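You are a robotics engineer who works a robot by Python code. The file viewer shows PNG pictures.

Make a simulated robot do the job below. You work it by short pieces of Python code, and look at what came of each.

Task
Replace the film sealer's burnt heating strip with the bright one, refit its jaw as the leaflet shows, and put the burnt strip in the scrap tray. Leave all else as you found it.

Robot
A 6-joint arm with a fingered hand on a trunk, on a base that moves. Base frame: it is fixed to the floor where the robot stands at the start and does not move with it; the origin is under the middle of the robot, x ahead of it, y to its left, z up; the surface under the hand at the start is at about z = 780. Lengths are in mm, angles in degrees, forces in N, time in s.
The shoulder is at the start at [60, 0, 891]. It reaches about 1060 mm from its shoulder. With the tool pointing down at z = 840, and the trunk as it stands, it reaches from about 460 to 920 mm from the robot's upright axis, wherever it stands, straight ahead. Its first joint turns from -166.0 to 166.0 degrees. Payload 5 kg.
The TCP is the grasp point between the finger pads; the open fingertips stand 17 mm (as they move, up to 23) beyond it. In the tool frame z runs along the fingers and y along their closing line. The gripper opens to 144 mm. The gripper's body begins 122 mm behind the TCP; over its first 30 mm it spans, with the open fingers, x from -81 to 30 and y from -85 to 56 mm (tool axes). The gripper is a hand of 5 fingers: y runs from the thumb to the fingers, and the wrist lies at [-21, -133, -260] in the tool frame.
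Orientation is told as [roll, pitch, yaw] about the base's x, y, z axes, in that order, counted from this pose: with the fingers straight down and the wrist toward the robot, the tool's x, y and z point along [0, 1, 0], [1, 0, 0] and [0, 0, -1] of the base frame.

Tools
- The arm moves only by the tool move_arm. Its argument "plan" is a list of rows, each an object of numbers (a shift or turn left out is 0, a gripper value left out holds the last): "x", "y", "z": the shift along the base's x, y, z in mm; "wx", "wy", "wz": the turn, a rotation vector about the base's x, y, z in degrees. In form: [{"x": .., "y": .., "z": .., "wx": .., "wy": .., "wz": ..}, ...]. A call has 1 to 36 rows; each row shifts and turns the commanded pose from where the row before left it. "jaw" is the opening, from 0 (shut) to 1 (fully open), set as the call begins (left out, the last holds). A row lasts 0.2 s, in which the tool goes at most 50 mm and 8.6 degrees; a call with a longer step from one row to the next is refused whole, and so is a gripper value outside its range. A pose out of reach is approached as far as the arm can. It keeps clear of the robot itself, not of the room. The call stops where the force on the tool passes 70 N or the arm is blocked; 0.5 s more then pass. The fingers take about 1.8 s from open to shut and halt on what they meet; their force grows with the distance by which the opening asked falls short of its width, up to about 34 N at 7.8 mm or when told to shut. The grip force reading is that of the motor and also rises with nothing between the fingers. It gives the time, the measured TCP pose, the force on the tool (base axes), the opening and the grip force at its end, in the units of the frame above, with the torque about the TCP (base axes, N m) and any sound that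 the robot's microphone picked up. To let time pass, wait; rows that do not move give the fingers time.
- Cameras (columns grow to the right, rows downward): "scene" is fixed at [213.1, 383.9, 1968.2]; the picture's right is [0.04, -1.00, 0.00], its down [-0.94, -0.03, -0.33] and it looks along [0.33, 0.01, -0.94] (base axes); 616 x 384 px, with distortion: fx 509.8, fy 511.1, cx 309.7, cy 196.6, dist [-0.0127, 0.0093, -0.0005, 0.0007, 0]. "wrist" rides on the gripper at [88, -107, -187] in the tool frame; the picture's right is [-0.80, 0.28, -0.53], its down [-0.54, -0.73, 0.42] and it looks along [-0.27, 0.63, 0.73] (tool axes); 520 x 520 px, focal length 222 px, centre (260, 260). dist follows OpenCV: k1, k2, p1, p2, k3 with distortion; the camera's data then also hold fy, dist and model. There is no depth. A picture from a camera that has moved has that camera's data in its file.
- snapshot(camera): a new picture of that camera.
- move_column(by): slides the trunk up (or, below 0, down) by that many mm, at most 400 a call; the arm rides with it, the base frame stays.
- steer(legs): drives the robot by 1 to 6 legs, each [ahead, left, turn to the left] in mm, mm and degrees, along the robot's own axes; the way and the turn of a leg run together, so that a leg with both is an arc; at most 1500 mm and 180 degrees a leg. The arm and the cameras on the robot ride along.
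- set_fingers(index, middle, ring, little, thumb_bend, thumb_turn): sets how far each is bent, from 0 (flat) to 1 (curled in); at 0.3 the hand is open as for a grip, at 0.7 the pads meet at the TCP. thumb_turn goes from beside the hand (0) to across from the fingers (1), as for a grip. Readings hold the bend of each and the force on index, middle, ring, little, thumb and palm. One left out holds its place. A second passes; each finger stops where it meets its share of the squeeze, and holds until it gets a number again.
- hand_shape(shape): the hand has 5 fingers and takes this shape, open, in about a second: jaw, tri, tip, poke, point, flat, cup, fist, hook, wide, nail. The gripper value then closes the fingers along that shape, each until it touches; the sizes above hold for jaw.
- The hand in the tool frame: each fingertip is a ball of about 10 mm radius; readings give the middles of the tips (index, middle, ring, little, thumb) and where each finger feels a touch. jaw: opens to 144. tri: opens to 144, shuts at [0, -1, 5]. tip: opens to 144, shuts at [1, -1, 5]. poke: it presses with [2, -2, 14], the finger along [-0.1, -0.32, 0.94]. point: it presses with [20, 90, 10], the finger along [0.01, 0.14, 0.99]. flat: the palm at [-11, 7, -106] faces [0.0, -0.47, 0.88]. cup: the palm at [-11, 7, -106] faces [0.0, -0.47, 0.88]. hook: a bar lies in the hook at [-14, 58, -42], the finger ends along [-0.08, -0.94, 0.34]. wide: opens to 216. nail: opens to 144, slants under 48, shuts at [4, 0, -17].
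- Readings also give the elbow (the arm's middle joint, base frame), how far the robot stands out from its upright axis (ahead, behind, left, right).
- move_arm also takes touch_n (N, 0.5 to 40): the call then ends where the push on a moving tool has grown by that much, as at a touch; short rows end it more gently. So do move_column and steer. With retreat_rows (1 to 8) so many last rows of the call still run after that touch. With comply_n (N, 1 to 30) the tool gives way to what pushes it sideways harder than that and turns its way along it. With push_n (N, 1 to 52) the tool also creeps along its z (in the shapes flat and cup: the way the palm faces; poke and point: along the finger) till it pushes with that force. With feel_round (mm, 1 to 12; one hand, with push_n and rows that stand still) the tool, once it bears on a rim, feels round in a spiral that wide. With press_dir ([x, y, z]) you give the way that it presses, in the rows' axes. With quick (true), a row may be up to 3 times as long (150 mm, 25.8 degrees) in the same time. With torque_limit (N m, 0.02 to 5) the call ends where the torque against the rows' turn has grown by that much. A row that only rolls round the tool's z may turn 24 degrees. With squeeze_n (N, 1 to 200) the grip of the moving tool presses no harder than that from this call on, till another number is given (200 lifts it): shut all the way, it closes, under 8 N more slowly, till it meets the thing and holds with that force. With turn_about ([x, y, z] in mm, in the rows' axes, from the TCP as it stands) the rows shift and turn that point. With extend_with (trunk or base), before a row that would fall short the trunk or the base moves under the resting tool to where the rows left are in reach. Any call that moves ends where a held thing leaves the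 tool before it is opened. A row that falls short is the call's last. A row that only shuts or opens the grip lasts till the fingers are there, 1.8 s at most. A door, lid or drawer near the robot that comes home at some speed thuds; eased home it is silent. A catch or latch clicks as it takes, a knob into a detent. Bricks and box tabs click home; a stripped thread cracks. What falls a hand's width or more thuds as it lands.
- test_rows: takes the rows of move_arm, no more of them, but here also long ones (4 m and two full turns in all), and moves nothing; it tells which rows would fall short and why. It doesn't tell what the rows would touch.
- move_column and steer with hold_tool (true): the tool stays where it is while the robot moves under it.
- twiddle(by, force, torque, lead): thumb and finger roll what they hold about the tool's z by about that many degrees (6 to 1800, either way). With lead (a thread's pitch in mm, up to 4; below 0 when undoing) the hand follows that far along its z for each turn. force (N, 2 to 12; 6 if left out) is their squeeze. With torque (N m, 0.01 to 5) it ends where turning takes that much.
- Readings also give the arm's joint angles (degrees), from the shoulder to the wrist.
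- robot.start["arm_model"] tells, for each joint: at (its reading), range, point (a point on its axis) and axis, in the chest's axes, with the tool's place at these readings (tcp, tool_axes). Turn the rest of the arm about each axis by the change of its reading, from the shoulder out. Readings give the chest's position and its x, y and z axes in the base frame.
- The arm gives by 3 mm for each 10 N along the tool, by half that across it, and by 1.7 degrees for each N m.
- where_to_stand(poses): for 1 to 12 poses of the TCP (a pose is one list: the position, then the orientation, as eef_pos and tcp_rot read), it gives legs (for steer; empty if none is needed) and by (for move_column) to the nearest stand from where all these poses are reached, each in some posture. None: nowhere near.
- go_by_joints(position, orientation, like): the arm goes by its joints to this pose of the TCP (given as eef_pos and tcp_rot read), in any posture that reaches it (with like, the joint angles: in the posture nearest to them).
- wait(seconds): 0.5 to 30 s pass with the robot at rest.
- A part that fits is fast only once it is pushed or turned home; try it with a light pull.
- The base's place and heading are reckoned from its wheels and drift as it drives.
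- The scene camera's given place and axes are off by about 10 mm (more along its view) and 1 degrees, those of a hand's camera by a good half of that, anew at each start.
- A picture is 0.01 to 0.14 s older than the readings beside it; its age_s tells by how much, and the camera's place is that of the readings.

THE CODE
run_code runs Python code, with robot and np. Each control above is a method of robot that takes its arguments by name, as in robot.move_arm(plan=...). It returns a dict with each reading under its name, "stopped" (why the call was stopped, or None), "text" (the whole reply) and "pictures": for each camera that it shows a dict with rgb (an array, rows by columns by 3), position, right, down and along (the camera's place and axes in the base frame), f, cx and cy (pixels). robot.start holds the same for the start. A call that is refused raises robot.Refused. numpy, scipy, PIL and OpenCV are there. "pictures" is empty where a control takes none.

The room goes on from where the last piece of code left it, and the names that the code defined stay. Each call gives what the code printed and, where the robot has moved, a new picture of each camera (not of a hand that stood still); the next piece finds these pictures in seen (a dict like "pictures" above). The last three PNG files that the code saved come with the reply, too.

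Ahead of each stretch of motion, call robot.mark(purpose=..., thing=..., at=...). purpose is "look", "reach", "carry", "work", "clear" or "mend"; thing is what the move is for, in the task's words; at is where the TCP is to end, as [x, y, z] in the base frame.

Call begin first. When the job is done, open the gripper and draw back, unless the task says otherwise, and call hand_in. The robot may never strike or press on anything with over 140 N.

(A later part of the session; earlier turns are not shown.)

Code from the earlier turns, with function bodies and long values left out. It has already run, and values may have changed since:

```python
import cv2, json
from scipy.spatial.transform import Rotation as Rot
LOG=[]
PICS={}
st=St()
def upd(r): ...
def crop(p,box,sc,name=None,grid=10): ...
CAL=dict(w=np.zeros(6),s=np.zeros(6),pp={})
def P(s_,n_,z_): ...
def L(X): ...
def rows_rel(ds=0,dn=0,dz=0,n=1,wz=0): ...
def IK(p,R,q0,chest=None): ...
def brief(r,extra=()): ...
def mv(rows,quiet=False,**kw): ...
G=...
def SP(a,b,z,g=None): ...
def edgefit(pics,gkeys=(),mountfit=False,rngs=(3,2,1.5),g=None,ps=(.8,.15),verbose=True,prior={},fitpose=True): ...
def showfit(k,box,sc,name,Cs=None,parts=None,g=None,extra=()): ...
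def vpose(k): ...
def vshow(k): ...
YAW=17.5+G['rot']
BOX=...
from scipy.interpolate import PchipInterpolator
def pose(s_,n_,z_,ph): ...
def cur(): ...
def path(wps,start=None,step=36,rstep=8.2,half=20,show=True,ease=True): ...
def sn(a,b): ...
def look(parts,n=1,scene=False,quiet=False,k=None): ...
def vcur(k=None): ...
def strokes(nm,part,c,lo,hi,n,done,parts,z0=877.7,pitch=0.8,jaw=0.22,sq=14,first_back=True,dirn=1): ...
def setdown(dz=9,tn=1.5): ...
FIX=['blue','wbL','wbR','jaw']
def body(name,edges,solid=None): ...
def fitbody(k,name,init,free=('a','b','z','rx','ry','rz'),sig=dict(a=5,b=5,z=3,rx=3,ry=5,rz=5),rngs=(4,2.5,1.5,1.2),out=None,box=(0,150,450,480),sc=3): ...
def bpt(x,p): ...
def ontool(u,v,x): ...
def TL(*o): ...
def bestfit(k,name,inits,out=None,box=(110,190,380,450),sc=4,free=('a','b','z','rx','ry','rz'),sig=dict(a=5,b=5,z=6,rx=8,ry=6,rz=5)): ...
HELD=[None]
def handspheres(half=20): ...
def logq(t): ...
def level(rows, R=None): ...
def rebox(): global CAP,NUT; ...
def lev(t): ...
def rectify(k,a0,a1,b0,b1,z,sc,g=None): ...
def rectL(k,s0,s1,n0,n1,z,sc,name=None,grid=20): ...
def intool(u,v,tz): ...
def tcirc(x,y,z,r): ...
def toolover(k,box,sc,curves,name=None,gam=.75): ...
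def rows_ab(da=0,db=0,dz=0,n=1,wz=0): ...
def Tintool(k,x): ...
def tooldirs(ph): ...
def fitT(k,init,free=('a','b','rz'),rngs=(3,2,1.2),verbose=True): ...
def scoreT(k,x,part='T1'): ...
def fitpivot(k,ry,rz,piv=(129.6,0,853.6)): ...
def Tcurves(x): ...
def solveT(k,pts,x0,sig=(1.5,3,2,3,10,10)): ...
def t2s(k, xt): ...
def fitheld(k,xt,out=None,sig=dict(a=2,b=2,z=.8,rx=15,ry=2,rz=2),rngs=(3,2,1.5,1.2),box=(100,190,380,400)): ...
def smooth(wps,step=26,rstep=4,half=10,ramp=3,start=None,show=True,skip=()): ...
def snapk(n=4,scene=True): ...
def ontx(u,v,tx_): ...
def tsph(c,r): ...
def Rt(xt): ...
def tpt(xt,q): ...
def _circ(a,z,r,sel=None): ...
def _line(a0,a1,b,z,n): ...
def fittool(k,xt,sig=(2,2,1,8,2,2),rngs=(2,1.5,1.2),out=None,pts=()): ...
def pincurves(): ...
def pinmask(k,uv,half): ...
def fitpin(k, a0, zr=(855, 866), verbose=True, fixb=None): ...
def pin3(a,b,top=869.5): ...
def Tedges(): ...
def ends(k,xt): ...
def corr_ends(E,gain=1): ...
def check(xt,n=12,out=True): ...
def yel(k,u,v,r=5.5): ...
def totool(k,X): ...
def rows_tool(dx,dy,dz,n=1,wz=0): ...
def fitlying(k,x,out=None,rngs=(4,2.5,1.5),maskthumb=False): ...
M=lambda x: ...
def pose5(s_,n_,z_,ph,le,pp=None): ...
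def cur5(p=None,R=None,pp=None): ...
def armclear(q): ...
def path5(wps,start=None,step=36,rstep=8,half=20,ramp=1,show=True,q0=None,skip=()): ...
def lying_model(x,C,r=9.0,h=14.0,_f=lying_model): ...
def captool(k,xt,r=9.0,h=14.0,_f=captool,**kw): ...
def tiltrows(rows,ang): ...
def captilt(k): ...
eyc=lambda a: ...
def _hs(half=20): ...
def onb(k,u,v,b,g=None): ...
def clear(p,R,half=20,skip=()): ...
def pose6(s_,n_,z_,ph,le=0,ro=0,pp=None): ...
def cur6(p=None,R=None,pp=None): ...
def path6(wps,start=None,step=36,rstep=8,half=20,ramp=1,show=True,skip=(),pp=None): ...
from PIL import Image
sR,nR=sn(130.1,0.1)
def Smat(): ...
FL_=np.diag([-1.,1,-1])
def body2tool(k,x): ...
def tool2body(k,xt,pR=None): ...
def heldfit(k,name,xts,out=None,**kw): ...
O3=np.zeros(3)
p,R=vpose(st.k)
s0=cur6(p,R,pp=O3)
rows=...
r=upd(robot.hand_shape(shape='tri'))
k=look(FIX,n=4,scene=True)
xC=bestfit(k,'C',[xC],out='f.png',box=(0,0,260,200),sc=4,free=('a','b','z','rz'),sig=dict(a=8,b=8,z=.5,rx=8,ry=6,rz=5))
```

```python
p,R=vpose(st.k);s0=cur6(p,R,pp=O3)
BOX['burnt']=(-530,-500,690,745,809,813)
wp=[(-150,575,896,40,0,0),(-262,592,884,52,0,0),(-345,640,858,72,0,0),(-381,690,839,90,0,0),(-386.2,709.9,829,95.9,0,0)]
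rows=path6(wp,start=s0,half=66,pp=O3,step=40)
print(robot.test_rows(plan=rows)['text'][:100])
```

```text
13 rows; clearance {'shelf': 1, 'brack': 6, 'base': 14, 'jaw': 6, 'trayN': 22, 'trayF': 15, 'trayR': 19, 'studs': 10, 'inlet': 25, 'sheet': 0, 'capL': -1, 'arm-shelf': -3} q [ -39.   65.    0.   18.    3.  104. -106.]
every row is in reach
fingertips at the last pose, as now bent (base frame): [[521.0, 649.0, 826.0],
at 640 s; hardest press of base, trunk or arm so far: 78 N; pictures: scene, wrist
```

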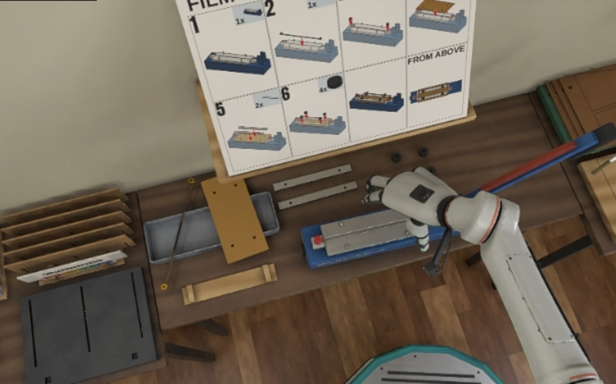

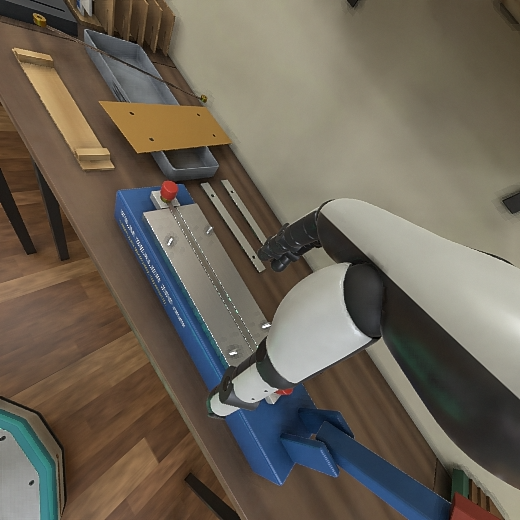

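```python
print(_hs(20).round())
def prof(wps,start,half=66,pp=O3,n=25,skip=(),lim=25):
    W=np.array([start]+[list(w) for w in wps],float)
    d=np.maximum(np.linalg.norm(np.diff(W[:,:3],axis=0),axis=1)/36,np.linalg.norm(np.diff(W[:,3:],axis=0),axis=1)/8);u=np.r_[0,np.cumsum(np.maximum(d,1e-3))]
    f=PchipInterpolator(u,W);q=np.array(st.r['joint angles'],float)
    for w_ in f(np.linspace(0,u[-1],n)):
        p,R=pose6(*w_,pp=pp);q,c=IK(p,R,q);m={**clear(p,R,half,skip),**armclear(q)}
        print(w_.round().astype(int).tolist(),{k_:round(v) for k_,v in m.items() if v<lim},round(q[3]))
wp=[(-150,570,900,35,0,0),(-275,578,896,42,0,0),(-350,610,858,55,0,0),(-380,660,836,78,0,0),(-386.2,709.9,828,95.9,0,0)]
prof(wp,s0)
```

```text
[[   0.   20.    6.   11.]
 [   0.   38.  -25.   11.]
 [   3.   46.  -55.   12.]
 [   0.  -20.    4.   12.]
 [   3.  -40.  -22.   14.]
 [   5.  -45.  -65.   24.]
 [   5.  -45. -110.   30.]
 [   5.   35. -105.   18.]
 [ -21.  -91. -204.   45.]
 [ -21. -133. -260.   48.]
 [  88. -107. -187.   22.]
 [ -25.  -45. -160.   45.]
 [ -50.  -30. -150.   34.]
 [ -14.   13.  -48.   12.]
 [ -14.  -11.  -67.   11.]
 [ -16.   24.  -68.   12.]
 [ -19.   35.  -89.   17.]
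 [ -38.    9.  -57.   12.]
 [ -38.  -15.  -76.   11.]
 [ -40.   20.  -77.   12.]
 [ -43.   31.  -98.   17.]
 [ -59.    8.  -64.   12.]
 [ -59.  -16.  -83.   11.]
 [ -61.   19.  -84.   12.]
 [ -64.   30. -105.   17.]]
[-41, 573, 897, 30, 0, 0] {'jaw': 25, 'studs': 15} 113
[-62, 572, 898, 31, 0, 0] {'studs': 15} 113
[-83, 571, 899, 32, 0, 0] {'studs': 16} 113
[-104, 570, 899, 33, 0, 0] {'studs': 16} 112
[-126, 570, 900, 34, 0, 0] {'studs': 19} 112
[-147, 570, 900, 35, 0, 0] {'capL': 22} 111
[-168, 570, 900, 36, 0, 0] {'capL': 19} 110
[-190, 571, 900, 37, 0, 0] {'capL': 23} 109
[-212, 572, 899, 38, 0, 0] {} 107
[-233, 574, 898, 39, 0, 0] {} 106
[-254, 576, 897, 40, 0, 0] {} 104
[-274, 578, 896, 42, 0, 0] {} 102
[-294, 582, 892, 44, 0, 0] {'jaw': 24} 100
[-314, 589, 882, 47, 0, 0] {} 97
[-332, 598, 870, 50, 0, 0] {} 94
[-347, 607, 860, 54, 0, 0] {} 91
[-356, 616, 854, 58, 0, 0] {} 87
[-364, 626, 849, 62, 0, 0] {'trayN': 21, 'sheet': 20} 83
[-371, 636, 844, 67, 0, 0] {'shelf': 23, 'trayN': 16, 'sheet': 15, 'arm-shelf': 19} 79
[-376, 646, 840, 72, 0, 0] {'shelf': 18, 'trayN': 13, 'trayR': 24, 'sheet': 11, 'arm-shelf': 13} 73
[-379, 658, 837, 77, 0, 0] {'shelf': 18, 'trayN': 10, 'trayR': 19, 'sheet': 8, 'arm-shelf': 11} 67
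[-382, 670, 834, 82, 0, 0] {'shelf': 21, 'brack': 21, 'trayN': 10, 'trayR': 18, 'sheet': 5, 'arm-shelf': 10} 61
[-384, 682, 831, 86, 0, 0] {'shelf': 24, 'brack': 18, 'trayN': 18, 'trayR': 18, 'sheet': 3, 'arm-shelf': 11} 52
[-386, 696, 829, 91, 0, 0] {'brack': 20, 'trayN': 24, 'trayF': 25, 'trayR': 18, 'sheet': 1, 'arm-shelf': 16} 41
[-386, 710, 828, 96, 0, 0] {'brack': 21, 'trayF': 14, 'trayR': 18, 'sheet': -1, 'arm-shelf': 23} 19
at 640 s; hardest press of base, trunk or arm so far: 78 N; pictures: none, as the robot has not moved
```

```python
wp=[(-150,570,901,35,0,0),(-275,578,896,42,2,0),(-350,610,860,55,6,0),(-380,658,839,78,8,0),(-386.2,709.9,830,95.9,3,0)]
prof(wp,s0,n=18)
rows=path6(wp,start=s0,half=66,pp=O3,step=40)
print(robot.test_rows(plan=rows+rows_rel(0,0,-26,2))['text'][:200])
```

```text
[-41, 573, 897, 30, 0, 0] {'jaw': 25, 'studs': 15} 113
[-71, 571, 899, 31, 0, 0] {'studs': 16} 113
[-101, 570, 900, 33, 0, 0] {'studs': 17} 112
[-131, 570, 901, 34, 0, 0] {'studs': 23} 111
[-161, 570, 901, 36, 0, 0] {'capL': 20} 110
[-192, 571, 900, 37, 0, 0] {'capL': 24} 109
[-223, 573, 899, 38, 1, 0] {} 107
[-252, 575, 898, 40, 1, 0] {} 104
[-281, 579, 895, 43, 2, 0] {'jaw': 24} 102
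[-310, 587, 884, 46, 4, 0] {} 99
[-336, 600, 869, 51, 5, 0] {} 95
[-353, 613, 858, 56, 6, 0] {} 91
[-364, 626, 851, 63, 7, 0] {'trayN': 22, 'sheet': 21} 87
[-373, 639, 845, 70, 8, 0] {'trayN': 16, 'sheet': 15} 82
[-379, 655, 840, 77, 8, 0] {'shelf': 24, 'trayN': 13, 'trayR': 21, 'sheet': 10, 'arm-shelf': 19} 76
[-383, 671, 836, 83, 7, 0] {'shelf': 19, 'trayN': 14, 'trayR': 20, 'sheet': 6, 'arm-shelf': 12} 68
[-385, 690, 832, 90, 6, 0] {'shelf': 22, 'brack': 18, 'trayN': 22, 'trayR': 19, 'sheet': 3, 'arm-shelf': 10} 56
[-386, 710, 830, 96, 3, 0] {'shelf': 24, 'brack': 18, 'trayF': 15, 'trayR': 19, 'sheet': 1, 'arm-shelf': 20} 33
15 rows; clearance {'shelf': 19, 'brack': 17, 'base': 30, 'jaw': 24, 'trayN': 11, 'trayF': 15, 'trayR': 19, 'studs': 15, 'sheet': 1, 'capL': 20, 'arm-shelf': 10} q [ -40.   57.    0.   33.    7.   93. -107.]
every row is in reach
fingertips at the last pose, as now bent (base frame): [[521.0, 649.0, 800.0], [542.0, 657.0, 800.0], [594.0, 584.0, 886.0], [609.0, 588.0, 896.0], [593.0, 506.0, 802.0]]
at 640 s; hardest press of base, trunk or arm so far: 78 N; pictures: scene, wrist
```

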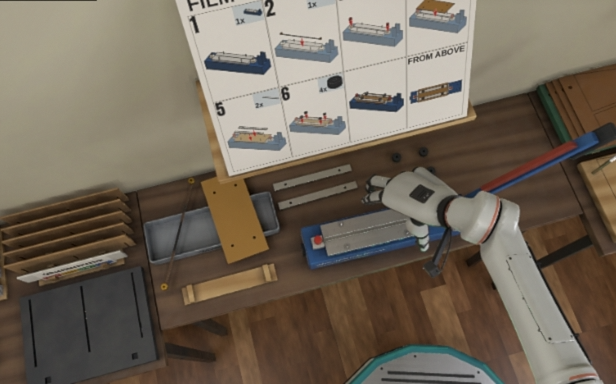

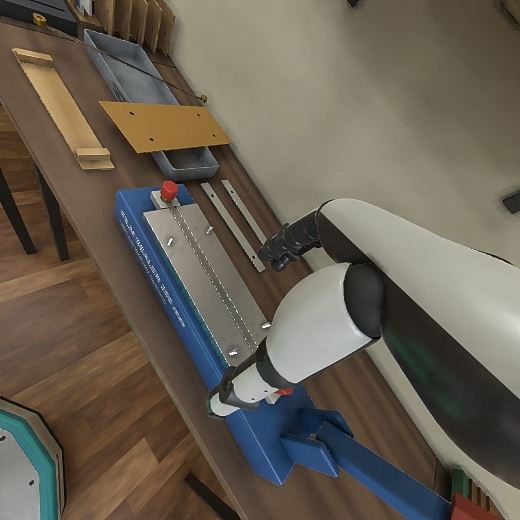

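```python
wp=[(-150,570,901,35,0,0),(-275,578,896,42,2,0),(-350,610,860,55,6,0),(-380,658,837,78,9,0),(-386.2,709.9,828,95.9,3,0)]
rows=path6(wp,start=s0,half=66,pp=O3,step=40)
r=mv(rows,jaw=0.78)
k=snapk(scene=True)
xC2=bestfit(k,'C',[xC,xC+[2,0,0,0,0,0],xC+[-2,0,0,0,0,0]],out='f.png',box=(90,150,400,480),sc=3,sig=dict(a=8,b=8,z=3,rx=.5,ry=.5,rz=5))
print(L(SP(*xC2[:3])),xC2[5]+G['rot'],'in tool',body2tool(k,xC2).round(2))
print(r['fingertips'],r['joint angles'])
```

```text
15 rows; clearance {'shelf': 21, 'brack': 19, 'base': 30, 'jaw': 24, 'trayN': 9, 'trayF': 14, 'trayR': 18, 'studs': 15, 'sheet': -1, 'capL': 20, 'arm-shelf': 12} q [ -40.   57.    0.   34.    8.   93. -107.]
t 644.4 L [-385.7  711.1  829.5] rot [-2.9, -0.3, 113.4] F [-0.8 -0.3 -0.2] M [ 0.01 -0.03  0.01] open 112.8 ff 0.1 0.0 tips [12.4, 66.4, 5.5] [0.3, -67.5, 4.6]
    [-3.0750e+02  1.1926e+02  8.1183e+02  3.0000e-01  1.2000e-01  9.7590e+01] score 69.9 96
    [-3.0748e+02  1.1927e+02  8.1190e+02  2.8000e-01  1.0000e-01  9.7590e+01] score 69.8 96
    [-3.0747e+02  1.1927e+02  8.1193e+02  2.8000e-01  9.0000e-02  9.7590e+01] score 69.9 96
[-388.44168378  706.96710777  811.83060142] 95.8554270983418 in tool [ 5.47  2.03 18.5  -0.09  2.92 -0.04]
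[[12.4, 66.4, 5.5], [-13.2, 65.6, 5.9], [-36.2, -10.3, -78.9], [-52.2, -12.0, -87.6], [0.3, -67.5, 4.6]] [-39.4, 55.7, 0.0, 35.0, 8.2, 92.6, -106.9]
at 644 s; hardest press of base, trunk or arm so far: 78 N; pictures: scene, wrist, f.png
```

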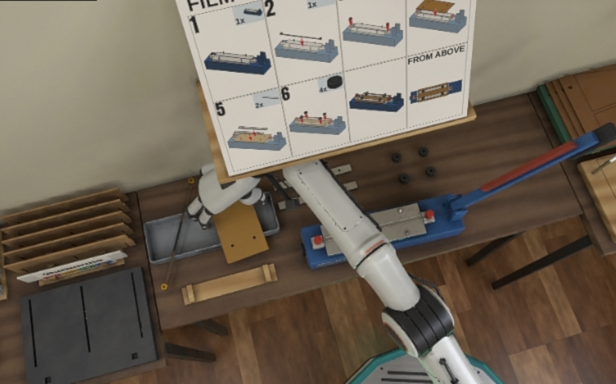

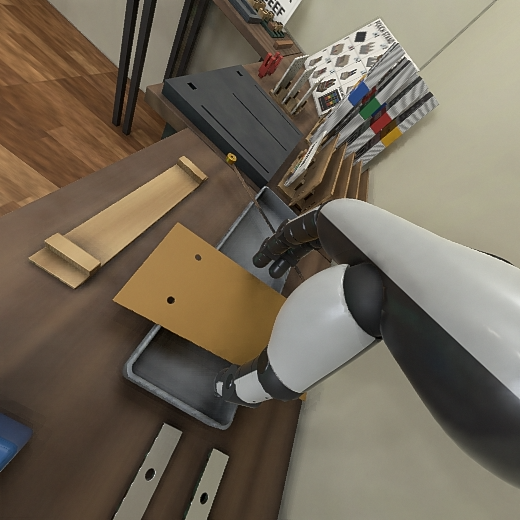

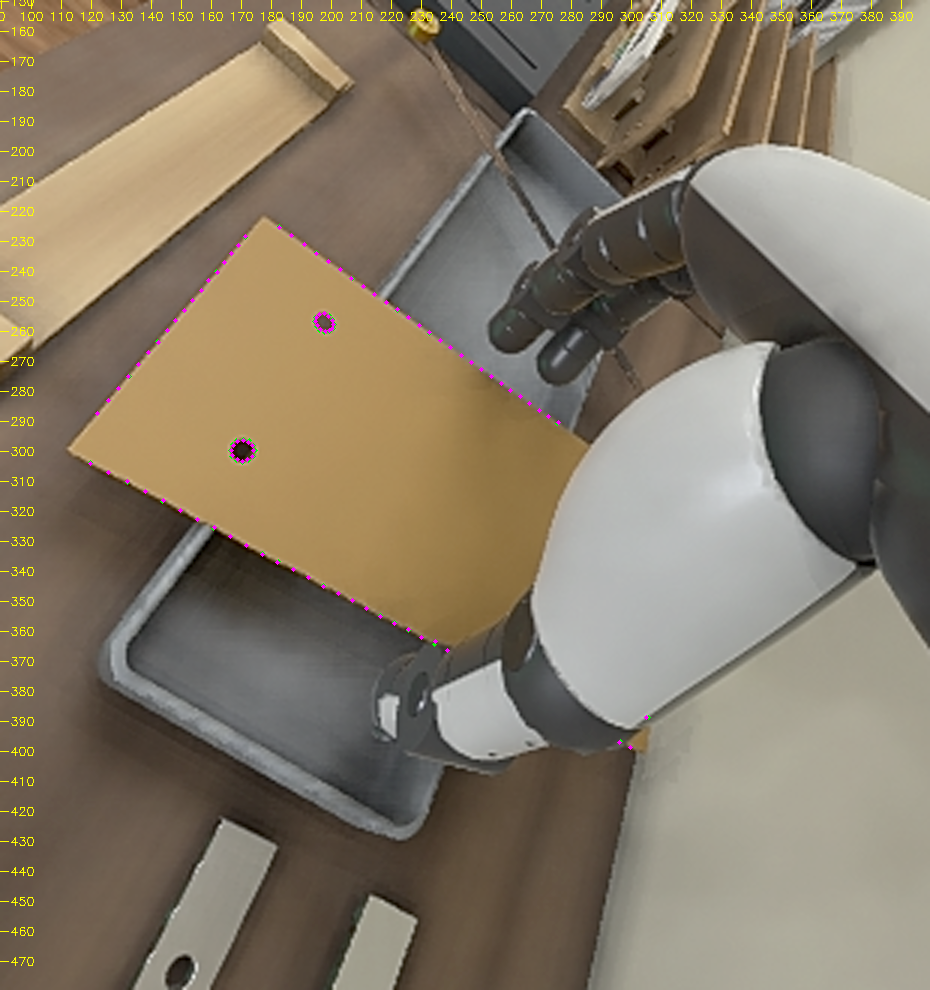

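```python
def rows_T(d,n=1,k=None):
    R=vpose(k or st.k)[1];v=R@np.array(d,float)/n;return [dict(x=float(v[0]),y=float(v[1]),z=float(v[2])) for _ in range(n)]
r=mv(rows_T((3.9,0,18),2)+rows_T((0,0,6.7),2),touch_n=4)
k=snapk(scene=False)
xC2=bestfit(k,'C',[xC2],out='f.png',box=(90,150,400,480),sc=3,sig=dict(a=8,b=8,z=1,rx=.3,ry=.3,rz=5))
print(L(SP(*xC2[:3])),xC2[5]+G['rot'],'in tool',body2tool(k,xC2).round(2))
```

```text
t 645.9 L [-385.2  706.2  804. ] rot [-2.8, -0.1, 113.4] F [ 1.   0.1 -0.1] M [-0.02  0.03  0.  ] open 112.8 ff 0.1 0.1 tips [12.4, 66.4, 5.5] [0.3, -67.5, 4.6]
    [-3.0647e+02  1.2017e+02  8.1210e+02  1.6000e-01 -8.0000e-02  9.7550e+01] score 61.8 90
[-387.38705     707.84857305  812.10390964] 95.81248353448422 in tool [-0.19  1.63 -7.51  0.09  2.68  0.  ]
at 646 s; hardest press of base, trunk or arm so far: 78 N; pictures: scene, wrist, f.png
```

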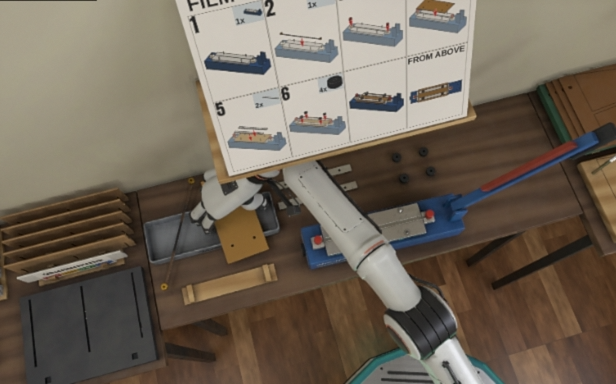

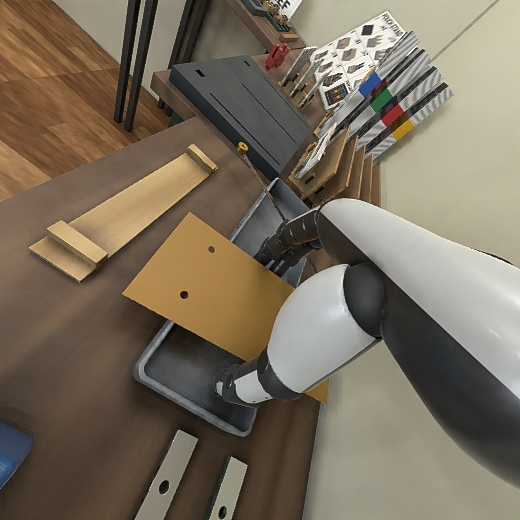

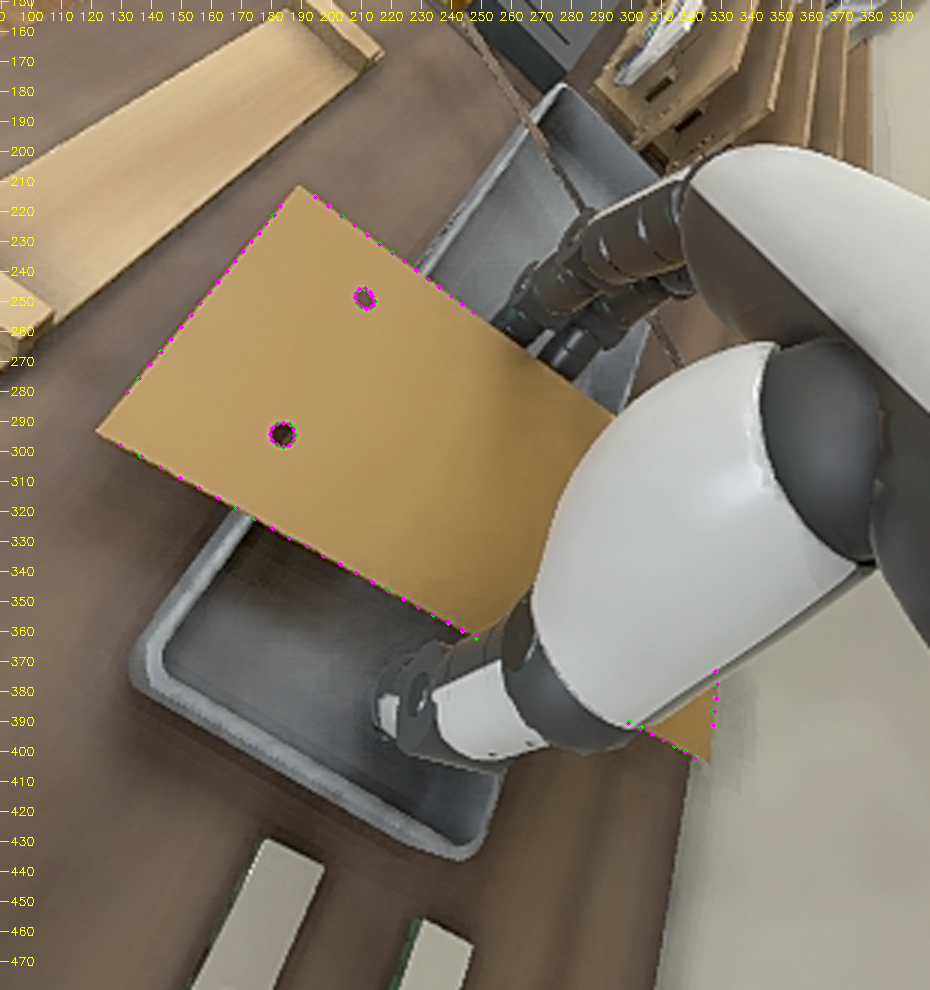

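```python
ZR=lambda n:[dict(x=0.0) for _ in range(n)]
def ff(r=None):
    r=r or st.r;print('   ff',[r['finger forces'][i] for i in(0,1,4)],'tips',[r['fingertips'][i] for i in (0,1,4)],'touch',[r['touch'][i] for i in(0,1,4)] if 'touch' in r else None,'bend',r['bend'])
r=mv(rows_T((-1.7,0,-0.6),1)+ZR(6),jaw=0.6,squeeze_n=2.5);ff()
k=snapk(scene=False)
xC2=bestfit(k,'C',[xC2],out='f.png',box=(90,150,400,480),sc=3,sig=dict(a=8,b=8,z=2,rx=3,ry=3,rz=5))
print(L(SP(*xC2[:3])),xC2[5]+G['rot'],'in tool',body2tool(k,xC2).round(2))
```

```text
t 647.3 L [-384.5  709.4  804.7] rot [-2.8, -0.1, 113.4] F [ 0.  -0.3  0.3] M [-0.01 -0.01  0.03] open 91.0 ff 1.5 2.0 tips [12.6, 56.0, 6.3] [0.2, -56.7, 3.9]
   + touch [[12.7, 51.1, -5.6], [-12.7, 52.3, -3.6], None, None, [-0.5, -49.0, -4.7]]
   ff [1.5, 0.2, 2.0] tips [[12.6, 56.0, 6.3], [-12.9, 55.4, 5.9], [0.2, -56.7, 3.9]] touch [[12.7, 51.1, -5.6], [-12.7, 52.3, -3.6], [-0.5, -49.0, -4.7]] bend [0.44, 0.45, 0.98, 0.99, 0.45, 0.99]
    [-3.0642e+02  1.1947e+02  8.1286e+02  2.3000e-01 -5.9000e-01  9.8530e+01] score 60.1 86
[-387.35455847  707.14675483  812.8562816 ] 96.79885992358041 in tool [ 2.33  1.58 -7.45 -0.04  2.24 -0.95]
at 647 s; hardest press of base, trunk or arm so far: 78 N; pictures: scene, wrist, f.png
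```

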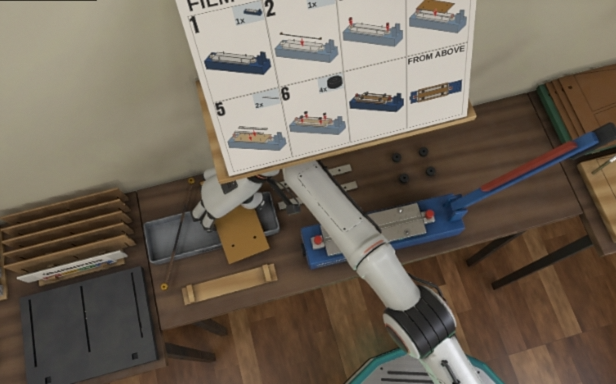

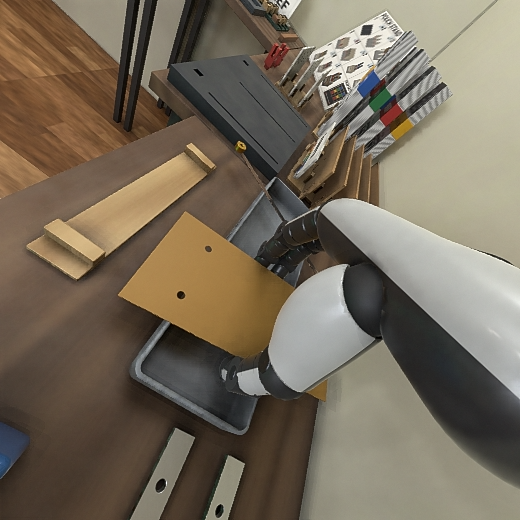

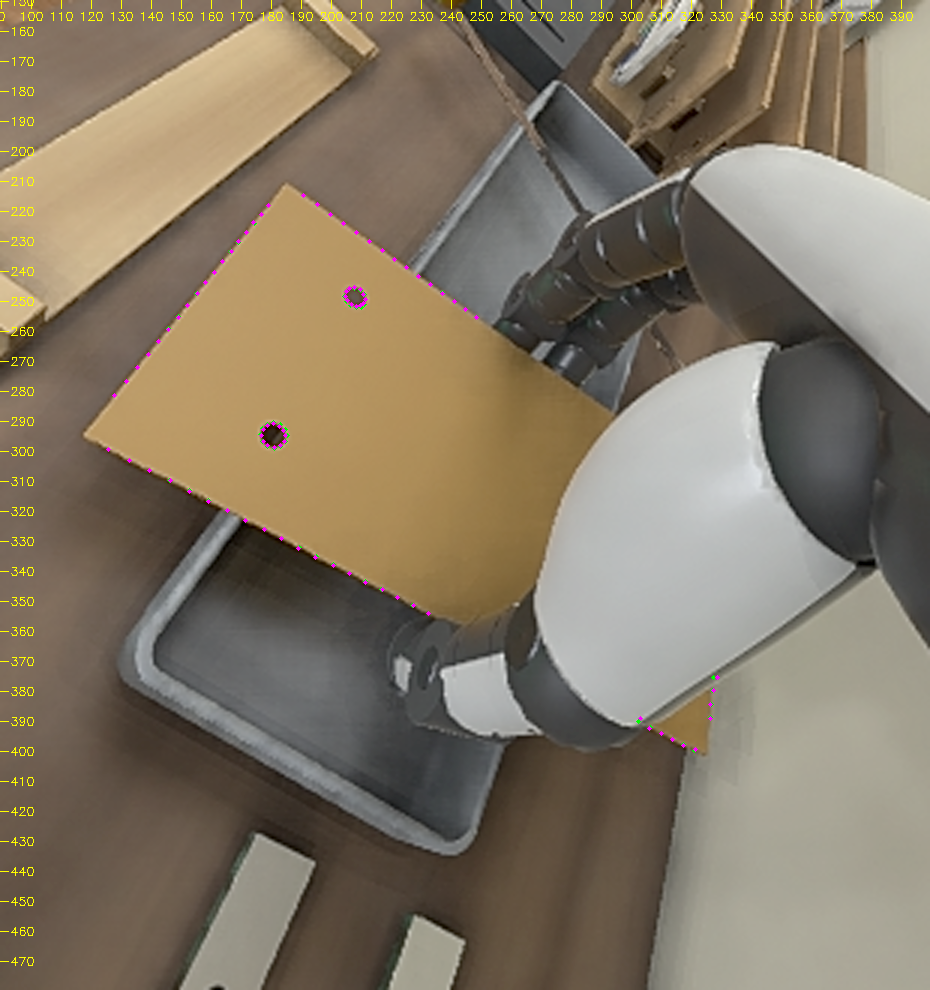

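```python
robot.mark(purpose='carry',thing='brown cover',at=list(map(float,SP(2,-1.5,852))))
r=mv(rows_rel(0,0,3,1)+rows_rel(0,0,10,2)+ZR(1));ff()
k=snapk(scene=False)
xC2,xtC=heldfit(k,'C',[(2.3,1.6,-7.5,0,2,-1),(2.3,1.6,-9,-2,4,-1),(2.3,1.6,-9,2,0,-1)],out='f.png',box=(90,150,400,480),sc=3)
```

```text
t 648.4 L [-385.3  708.2  819.1] rot [-2.8, -0.2, 113.3] F [ 0.8  0.3 -0.9] M [-0.02  0.02  0.01] open 90.3 ff 1.8 2.2 tips [12.6, 56.0, 6.3] [-0.3, -56.4, 4.5]
   + touch [[13.3, 51.1, -5.9], None, None, None, [-1.2, -48.4, -4.8]]
   ff [1.8, 0.1, 2.2] tips [[12.6, 56.0, 6.3], [-12.9, 55.4, 5.9], [-0.3, -56.4, 4.5]] touch [[13.3, 51.1, -5.9], None, [-1.2, -48.4, -4.8]] bend [0.44, 0.45, 0.98, 0.99, 0.45, 0.99]
    [-3.0629e+02  1.1925e+02  8.2595e+02  3.8000e-01 -1.5200e+00  9.8700e+01] score 63.4 86
    [-3.0629e+02  1.1925e+02  8.2595e+02  3.8000e-01 -1.5100e+00  9.8710e+01] score 63.6 86
    [-3.0628e+02  1.1926e+02  8.2596e+02  3.9000e-01 -1.5200e+00  9.8700e+01] score 63.6 86
in tool [ 2.34  1.83 -7.55 -0.18  1.28 -1.2 ]
at 648 s; hardest press of base, trunk or arm so far: 78 N; pictures: scene, wrist, f.png
```

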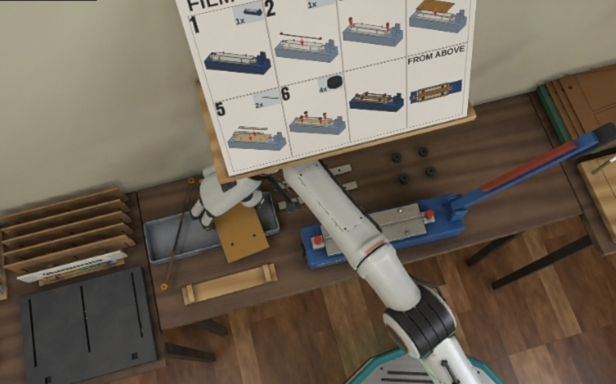

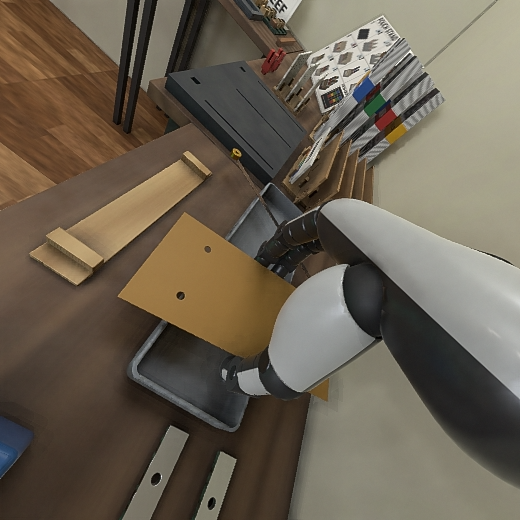

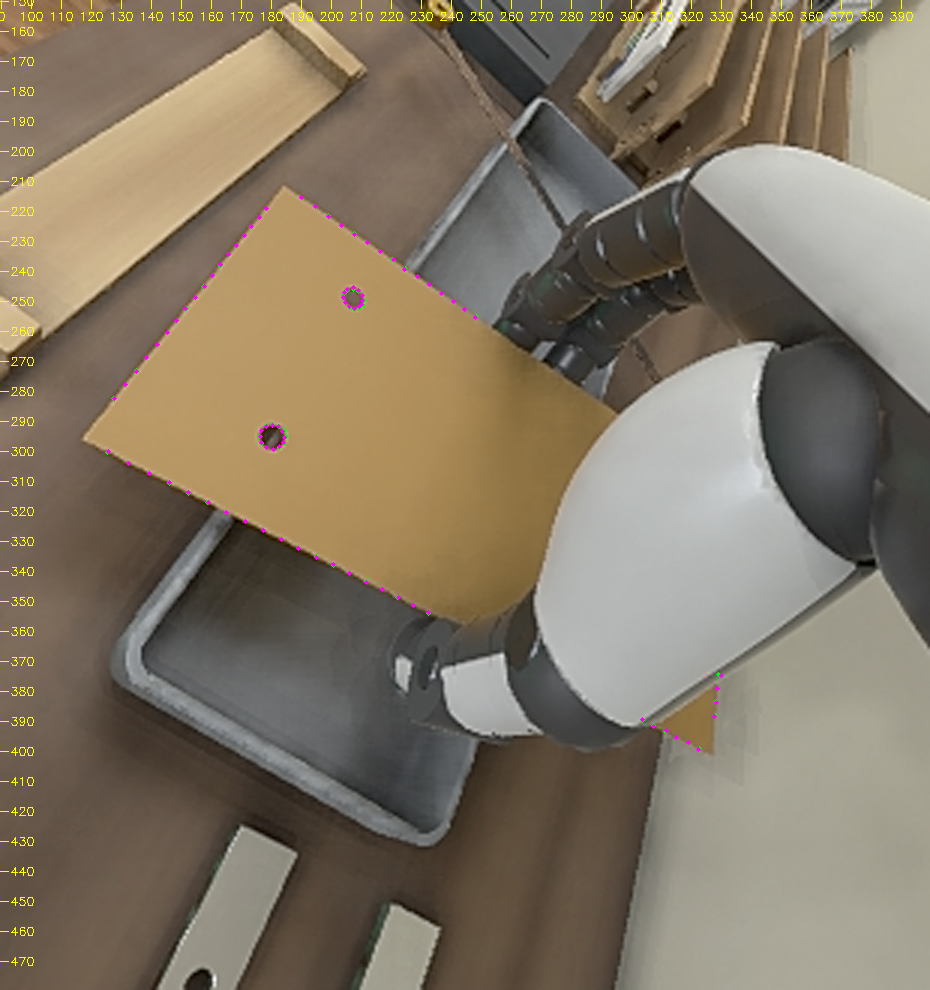

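```python
def toolfor(xb,xt):
    o,M=Smat();Rw=M@Rot.from_euler('xyz',xb[3:],degrees=True).as_matrix()
    R=Rw@FL_@Rot.from_rotvec(xt[3:],degrees=True).as_matrix().T;return o+M@np.array(xb[:3],float)-R@xt[:3],R
gx,gy=np.meshgrid(np.linspace(-108,108,13),np.linspace(-50,50,7))
HELD[0]=np.c_[Rot.from_rotvec(xtC[3:],degrees=True).apply(np.c_[gx.ravel(),gy.ravel(),0*gx.ravel()])+xtC[:3]+[0,0,1.5],np.full(gx.size,1.5)]
BOX.pop('sheet',None)
pe,Re=toolfor(np.array([0,0,874.5,0,0,0.]),xtC);e6=cur6(pe,Re,pp=O3);print(e6.round(2))
s0=cur6(pp=O3)
wp=[(-386,703,831,94,4,0),(-380,660,837,77,6,0),(-350,612,860,54,4,0),(-285,583,892,32,2,0),(-190,578,895,8,1.5,0),(e6[0]-12,e6[1],890,e6[3],e6[4],e6[5]),tuple(e6)]
prof(wp,s0,half=56,n=26)
rows=path6(wp,start=s0,half=56,pp=O3,step=32,rstep=6,ramp=2)
print(robot.test_rows(plan=rows)['text'][:30])
```

```text
[-8.2280e+01  5.7647e+02  8.6701e+02 -3.1900e+00  1.2800e+00 -1.7000e-01]
[-385, 708, 819, 96, 3, 0] {'wall': 20, 'trayN': 11, 'trayF': 14, 'trayR': 24, 'holder': 22, 'table': 22} 38
[-386, 699, 832, 93, 4, 0] {'shelf': 22, 'brack': 16, 'trayN': 23, 'trayF': 24, 'arm-shelf': 11} 47
[-385, 688, 834, 88, 5, 0] {'shelf': 20, 'brack': 16, 'trayN': 22, 'arm-shelf': 9} 57
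[-383, 675, 835, 83, 6, 0] {'shelf': 19, 'trayN': 16, 'holder': 25, 'arm-shelf': 11} 65
[-381, 663, 836, 78, 6, 0] {'shelf': 19, 'trayN': 10, 'arm-shelf': 15} 72
[-378, 653, 839, 74, 6, 0] {'shelf': 24, 'trayN': 12, 'arm-shelf': 19} 77
[-373, 642, 843, 69, 6, 0] {'trayN': 14} 81
[-367, 632, 848, 65, 5, 0] {'trayN': 19} 85
[-360, 622, 853, 60, 5, 0] {'trayN': 25} 88
[-352, 614, 859, 55, 4, 0] {} 91
[-343, 606, 865, 51, 4, 0] {} 94
[-331, 599, 873, 46, 3, 0] {} 96
[-317, 592, 882, 41, 3, 0] {'capL': 18} 98
[-301, 586, 888, 37, 2, 0] {'capL': 18} 101
[-285, 583, 892, 32, 2, 0] {'capL': 21} 102
[-269, 582, 893, 27, 2, 0] {'jaw': 24, 'capL': 22} 104
[-251, 580, 894, 22, 2, 0] {'jaw': 23, 'capL': 22} 106
[-232, 579, 894, 17, 2, 0] {'jaw': 24, 'capL': 23} 108
[-213, 579, 895, 12, 2, 0] {'jaw': 25, 'capL': 23} 109
[-194, 578, 895, 9, 2, 0] {'jaw': 24, 'capL': 23} 110
[-173, 578, 895, 5, 1, 0] {'jaw': 25, 'studs': 21, 'capL': 23} 111
[-149, 577, 894, 2, 1, 0] {'jaw': 24, 'studs': 19, 'capL': 22} 113
[-126, 577, 893, -1, 1, 0] {'jaw': 23, 'studs': 18, 'capL': 21} 114
[-106, 577, 892, -3, 1, 0] {'jaw': 22, 'studs': 16, 'capL': 20} 115
[-91, 576, 888, -3, 1, 0] {'jaw': 19, 'studs': 14, 'capL': 17} 116
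[-82, 576, 867, -3, 1, 0] {'base': 10, 'jaw': 3, 'studs': 4, 'capL': 12, 'capR': 12} 118
21 rows; clearance {'shelf': 19, 'brack': 15, 'wall': 20, 'base': 10, 'jaw': 3, 'trayN': 10, 'trayF': 14, 'trayR': 24, 'studs': 4, 'holder': 22, 'table': 22, 'capL': 12, 'capR': 12, 'arm-shelf': 8} q [-31.  -6.   0. 118. -30.  39.  19.]
every row is in reach
fingerti
at 648 s; hardest press of base, trunk or arm so far: 78 N; pictures: scene, wrist
```

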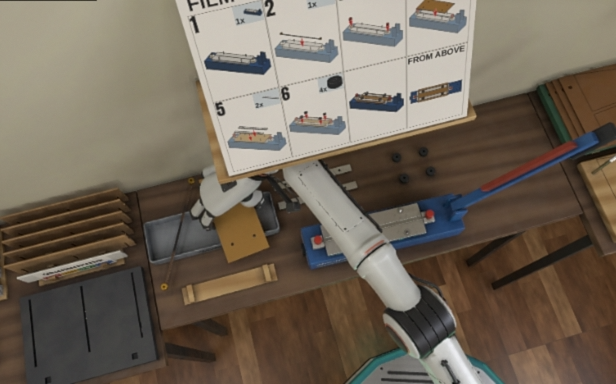

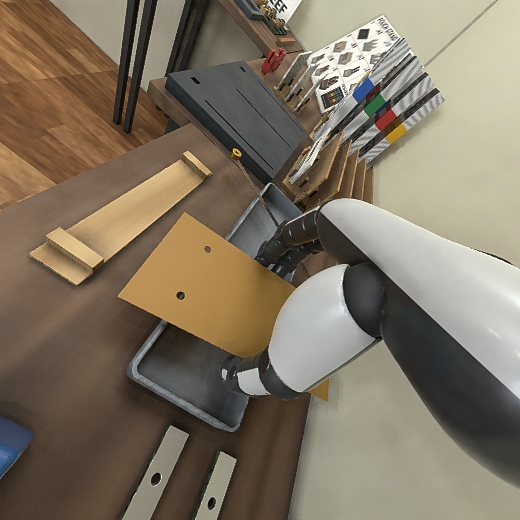

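```python
wp=[(-386,703,829,94,4,0),(-380,660,836,77,7,0),(-350,612,860,54,4,0),(-285,583,890,32,2,0),(-190,578,893,8,1.5,0),(e6[0]-16,e6[1],888,e6[3],e6[4],e6[5]),(e6[0],e6[1],871,e6[3],e6[4],e6[5])]
rows=path6(wp,start=s0,half=56,pp=O3,step=32,rstep=6,ramp=2)
r=mv(rows);ff()
k=snapk(scene=True)
Image.fromarray(crop(PICS[k],(30,150,400,480),3)).save('w.png')
```

```text
21 rows; clearance {'shelf': 20, 'brack': 17, 'wall': 20, 'base': 14, 'jaw': 5, 'trayN': 9, 'trayF': 14, 'trayR': 24, 'studs': 7, 'holder': 22, 'table': 22, 'capL': 12, 'capR': 12, 'arm-shelf': 10} q [-31.  -6.   0. 118. -30.  40.  18.]
t 653.6 L [-84.6 576.3 870.4] rot [-1.6, 0.4, 14.9] F [ 0.6 -0.1  0. ] M [-0.01  0.    0.01] open 89.0 ff 1.8 2.0 tips [12.7, 56.0, 5.3] [-1.1, -55.8, 4.2]
   + touch [[13.6, 50.9, -5.7], None, None, None, [0.2, -47.8, -5.6]]
   ff [1.8, 0.2, 2.0] tips [[12.7, 56.0, 5.3], [-12.2, 53.9, 5.8], [-1.1, -55.8, 4.2]] touch [[13.6, 50.9, -5.7], None, [0.2, -47.8, -5.6]] bend [0.44, 0.45, 0.98, 0.99, 0.45, 1.0]
at 654 s; hardest press of base, trunk or arm so far: 78 N; pictures: scene, wrist, w.png
```

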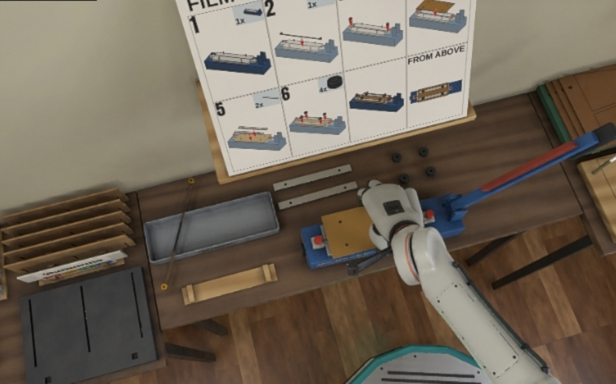

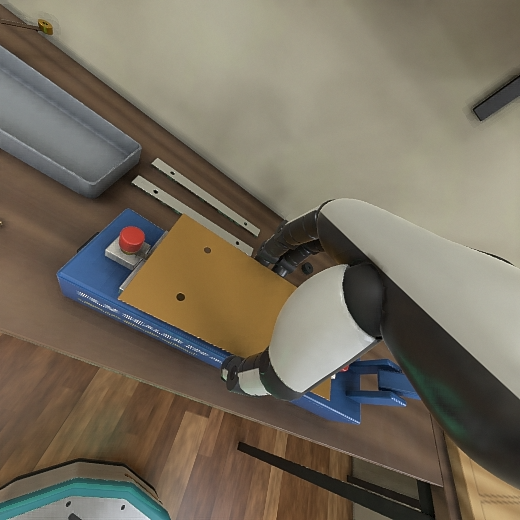

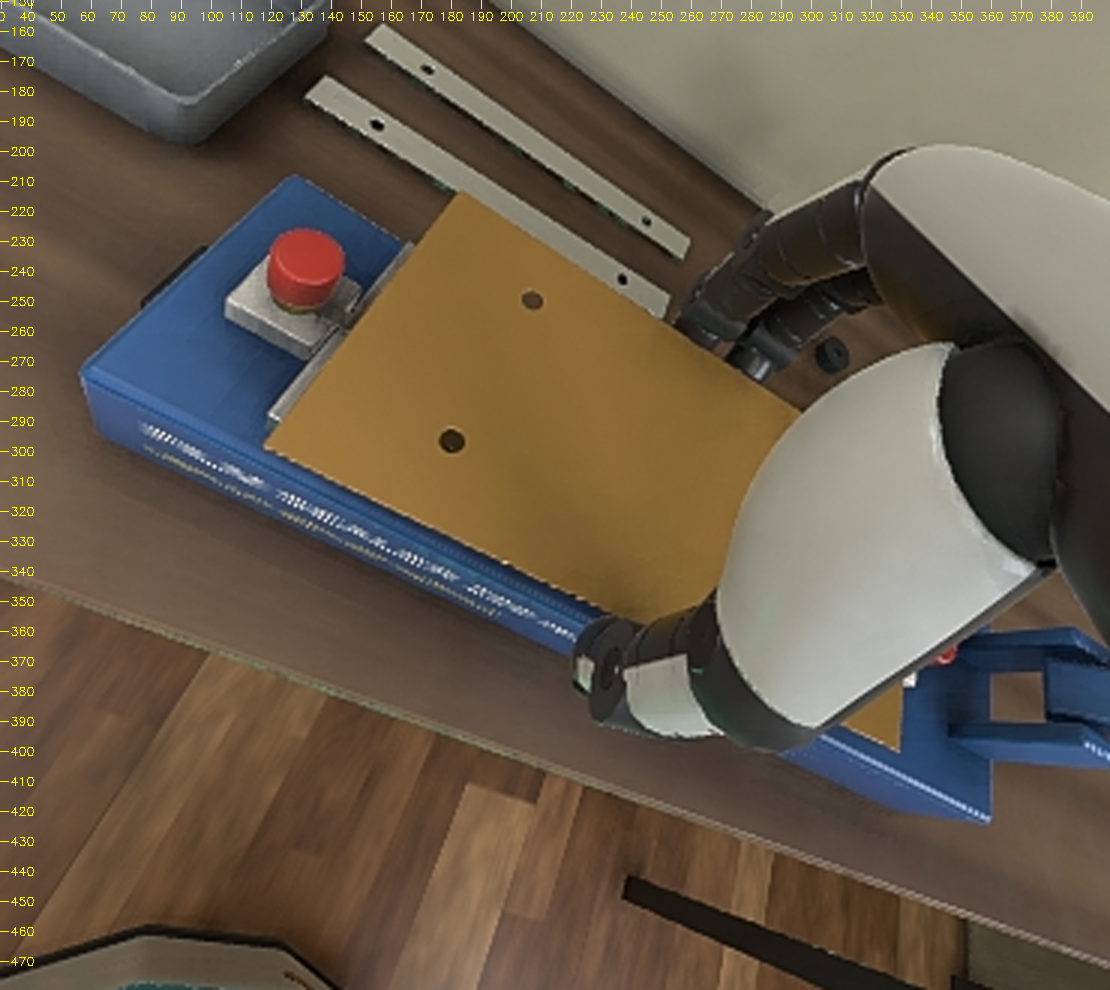

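```python
def brownmask(k,grow=5):
    im=cv2.GaussianBlur(PICS[k]['rgb'].astype(np.float32),(0,0),.7);R_,G_,B_=im[...,0],im[...,1],im[...,2]
    m=((R_>95)&(R_-B_>55)&(G_/R_>.62)&(G_/R_<.88)&(B_/R_<.55)).astype(np.uint8)
    n,lab,stt,_=cv2.connectedComponentsWithStats(m);keep_=[lab[270,200],lab[392,322]]
    m=np.isin(lab,[q for q in keep_ if q>0]).astype(np.uint8);m=cv2.morphologyEx(m,cv2.MORPH_CLOSE,np.ones((13,13),np.uint8))
    return cv2.dilate(m,np.ones((grow,grow),np.uint8))
def sealfit(k,parts=('blue','wbL','jaw','capL'),mask=None,g=None,verbose=True):
    if mask is not None: PICS[k]['mask']=mask
    CAL['pp'][k]=np.zeros(6)
    C=edgefit({k:list(parts)},rngs=(4,2.5,1.5,1.2),verbose=verbose,g=g,ps=(1.5,.15))
    PICS[k].pop('mask',None);return C
C=sealfit(k,mask=brownmask(k));vshow(k)
showfit(k,(30,180,400,440),3,'f0.png',C)
xC2,xtC2=heldfit(k,'C',[xtC,xtC+[0,0,1.5,0,-1,0]],out='f.png',box=(90,150,400,480),sc=3)
print('holes',[bpt(xC2,[a_,b_,0]).round(1).tolist() for a_ in(-70,70) for b_ in (-27,27)])
# old picture
Gn=dict(G)
for k_ in ('163','162'):
    g=dict(G);g.update(cs=-85.,cn=572.,rot=0.1);CAL['pp'][k_]=np.zeros(6);PICS[k_]['mask']=brownmask(k_)
    edgefit({k_:['blue','wbL','capL']},gkeys=['cs','cn','rot'],g=g,fitpose=False,rngs=(6,4,2,1.5),prior={'cs':(-85,10),'cn':(572,10),'rot':(0,3)})
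    PICS[k_].pop('mask');G.update(g)
    sealfit(k_,parts=('blue','wbL','capL'),mask=brownmask(k_))
    bestfit(k_,'C',[(0,0,855.5,0,0,0)])
    G.update(Gn)
```

```text
263 n 111 mad 0.13 [-0.51 -0.35  0.79  0.05  0.05  0.07]
263 vision [ 2.4000e-01 -6.2000e-01  8.7037e+02] [-1.32  0.29 -0.98] read [ 1.000e-01 -2.100e+00  8.704e+02] [-1.6  0.4 -0.9]
    [-2.0000e+00  1.0500e+00  8.7868e+02  8.0000e-02 -1.0000e+00  7.1000e-01] score 60.9 84
    [-2.0000e+00  1.0600e+00  8.7866e+02  1.0000e-01 -1.0100e+00  7.1000e-01] score 60.9 84
in tool [ 2.08  1.6  -8.35 -0.42  0.3  -1.69]
holes [[-71.7, -26.8, 877.4], [-72.3, 27.2, 877.5], [68.3, -25.1, 879.8], [67.6, 28.9, 879.9]]
{'cs': (np.float64(-83.4), np.float64(0.12)), 'cn': (np.float64(571.68), np.float64(0.11)), 'rot': (np.float64(0.28), np.float64(0.04))}
163 n 77 mad 0.2 [0. 0. 0. 0. 0. 0.]
163 n 78 mad 0.18 [ 0.06 -0.   -0.21  0.08  0.06  0.03]
    [-3.1000e-01 -1.1400e+00  8.5611e+02 -6.0000e-01  3.0000e-01  2.9000e-01] score 58.8 90
{'cs': (np.float64(-83.88), np.float64(0.12)), 'cn': (np.float64(571.55), np.float64(0.12)), 'rot': (np.float64(0.74), np.float64(0.05))}
162 n 77 mad 0.2 [0. 0. 0. 0. 0. 0.]
162 n 77 mad 0.17 [-0.11 -0.26  0.4   0.07  0.05  0.03]
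    [-1.4000e-01 -1.5400e+00  8.5768e+02 -2.9900e+00  2.4300e+00  3.0000e-01] score 38.1 60
at 654 s; hardest press of base, trunk or arm so far: 78 N; pictures: f0.png, f.png
```

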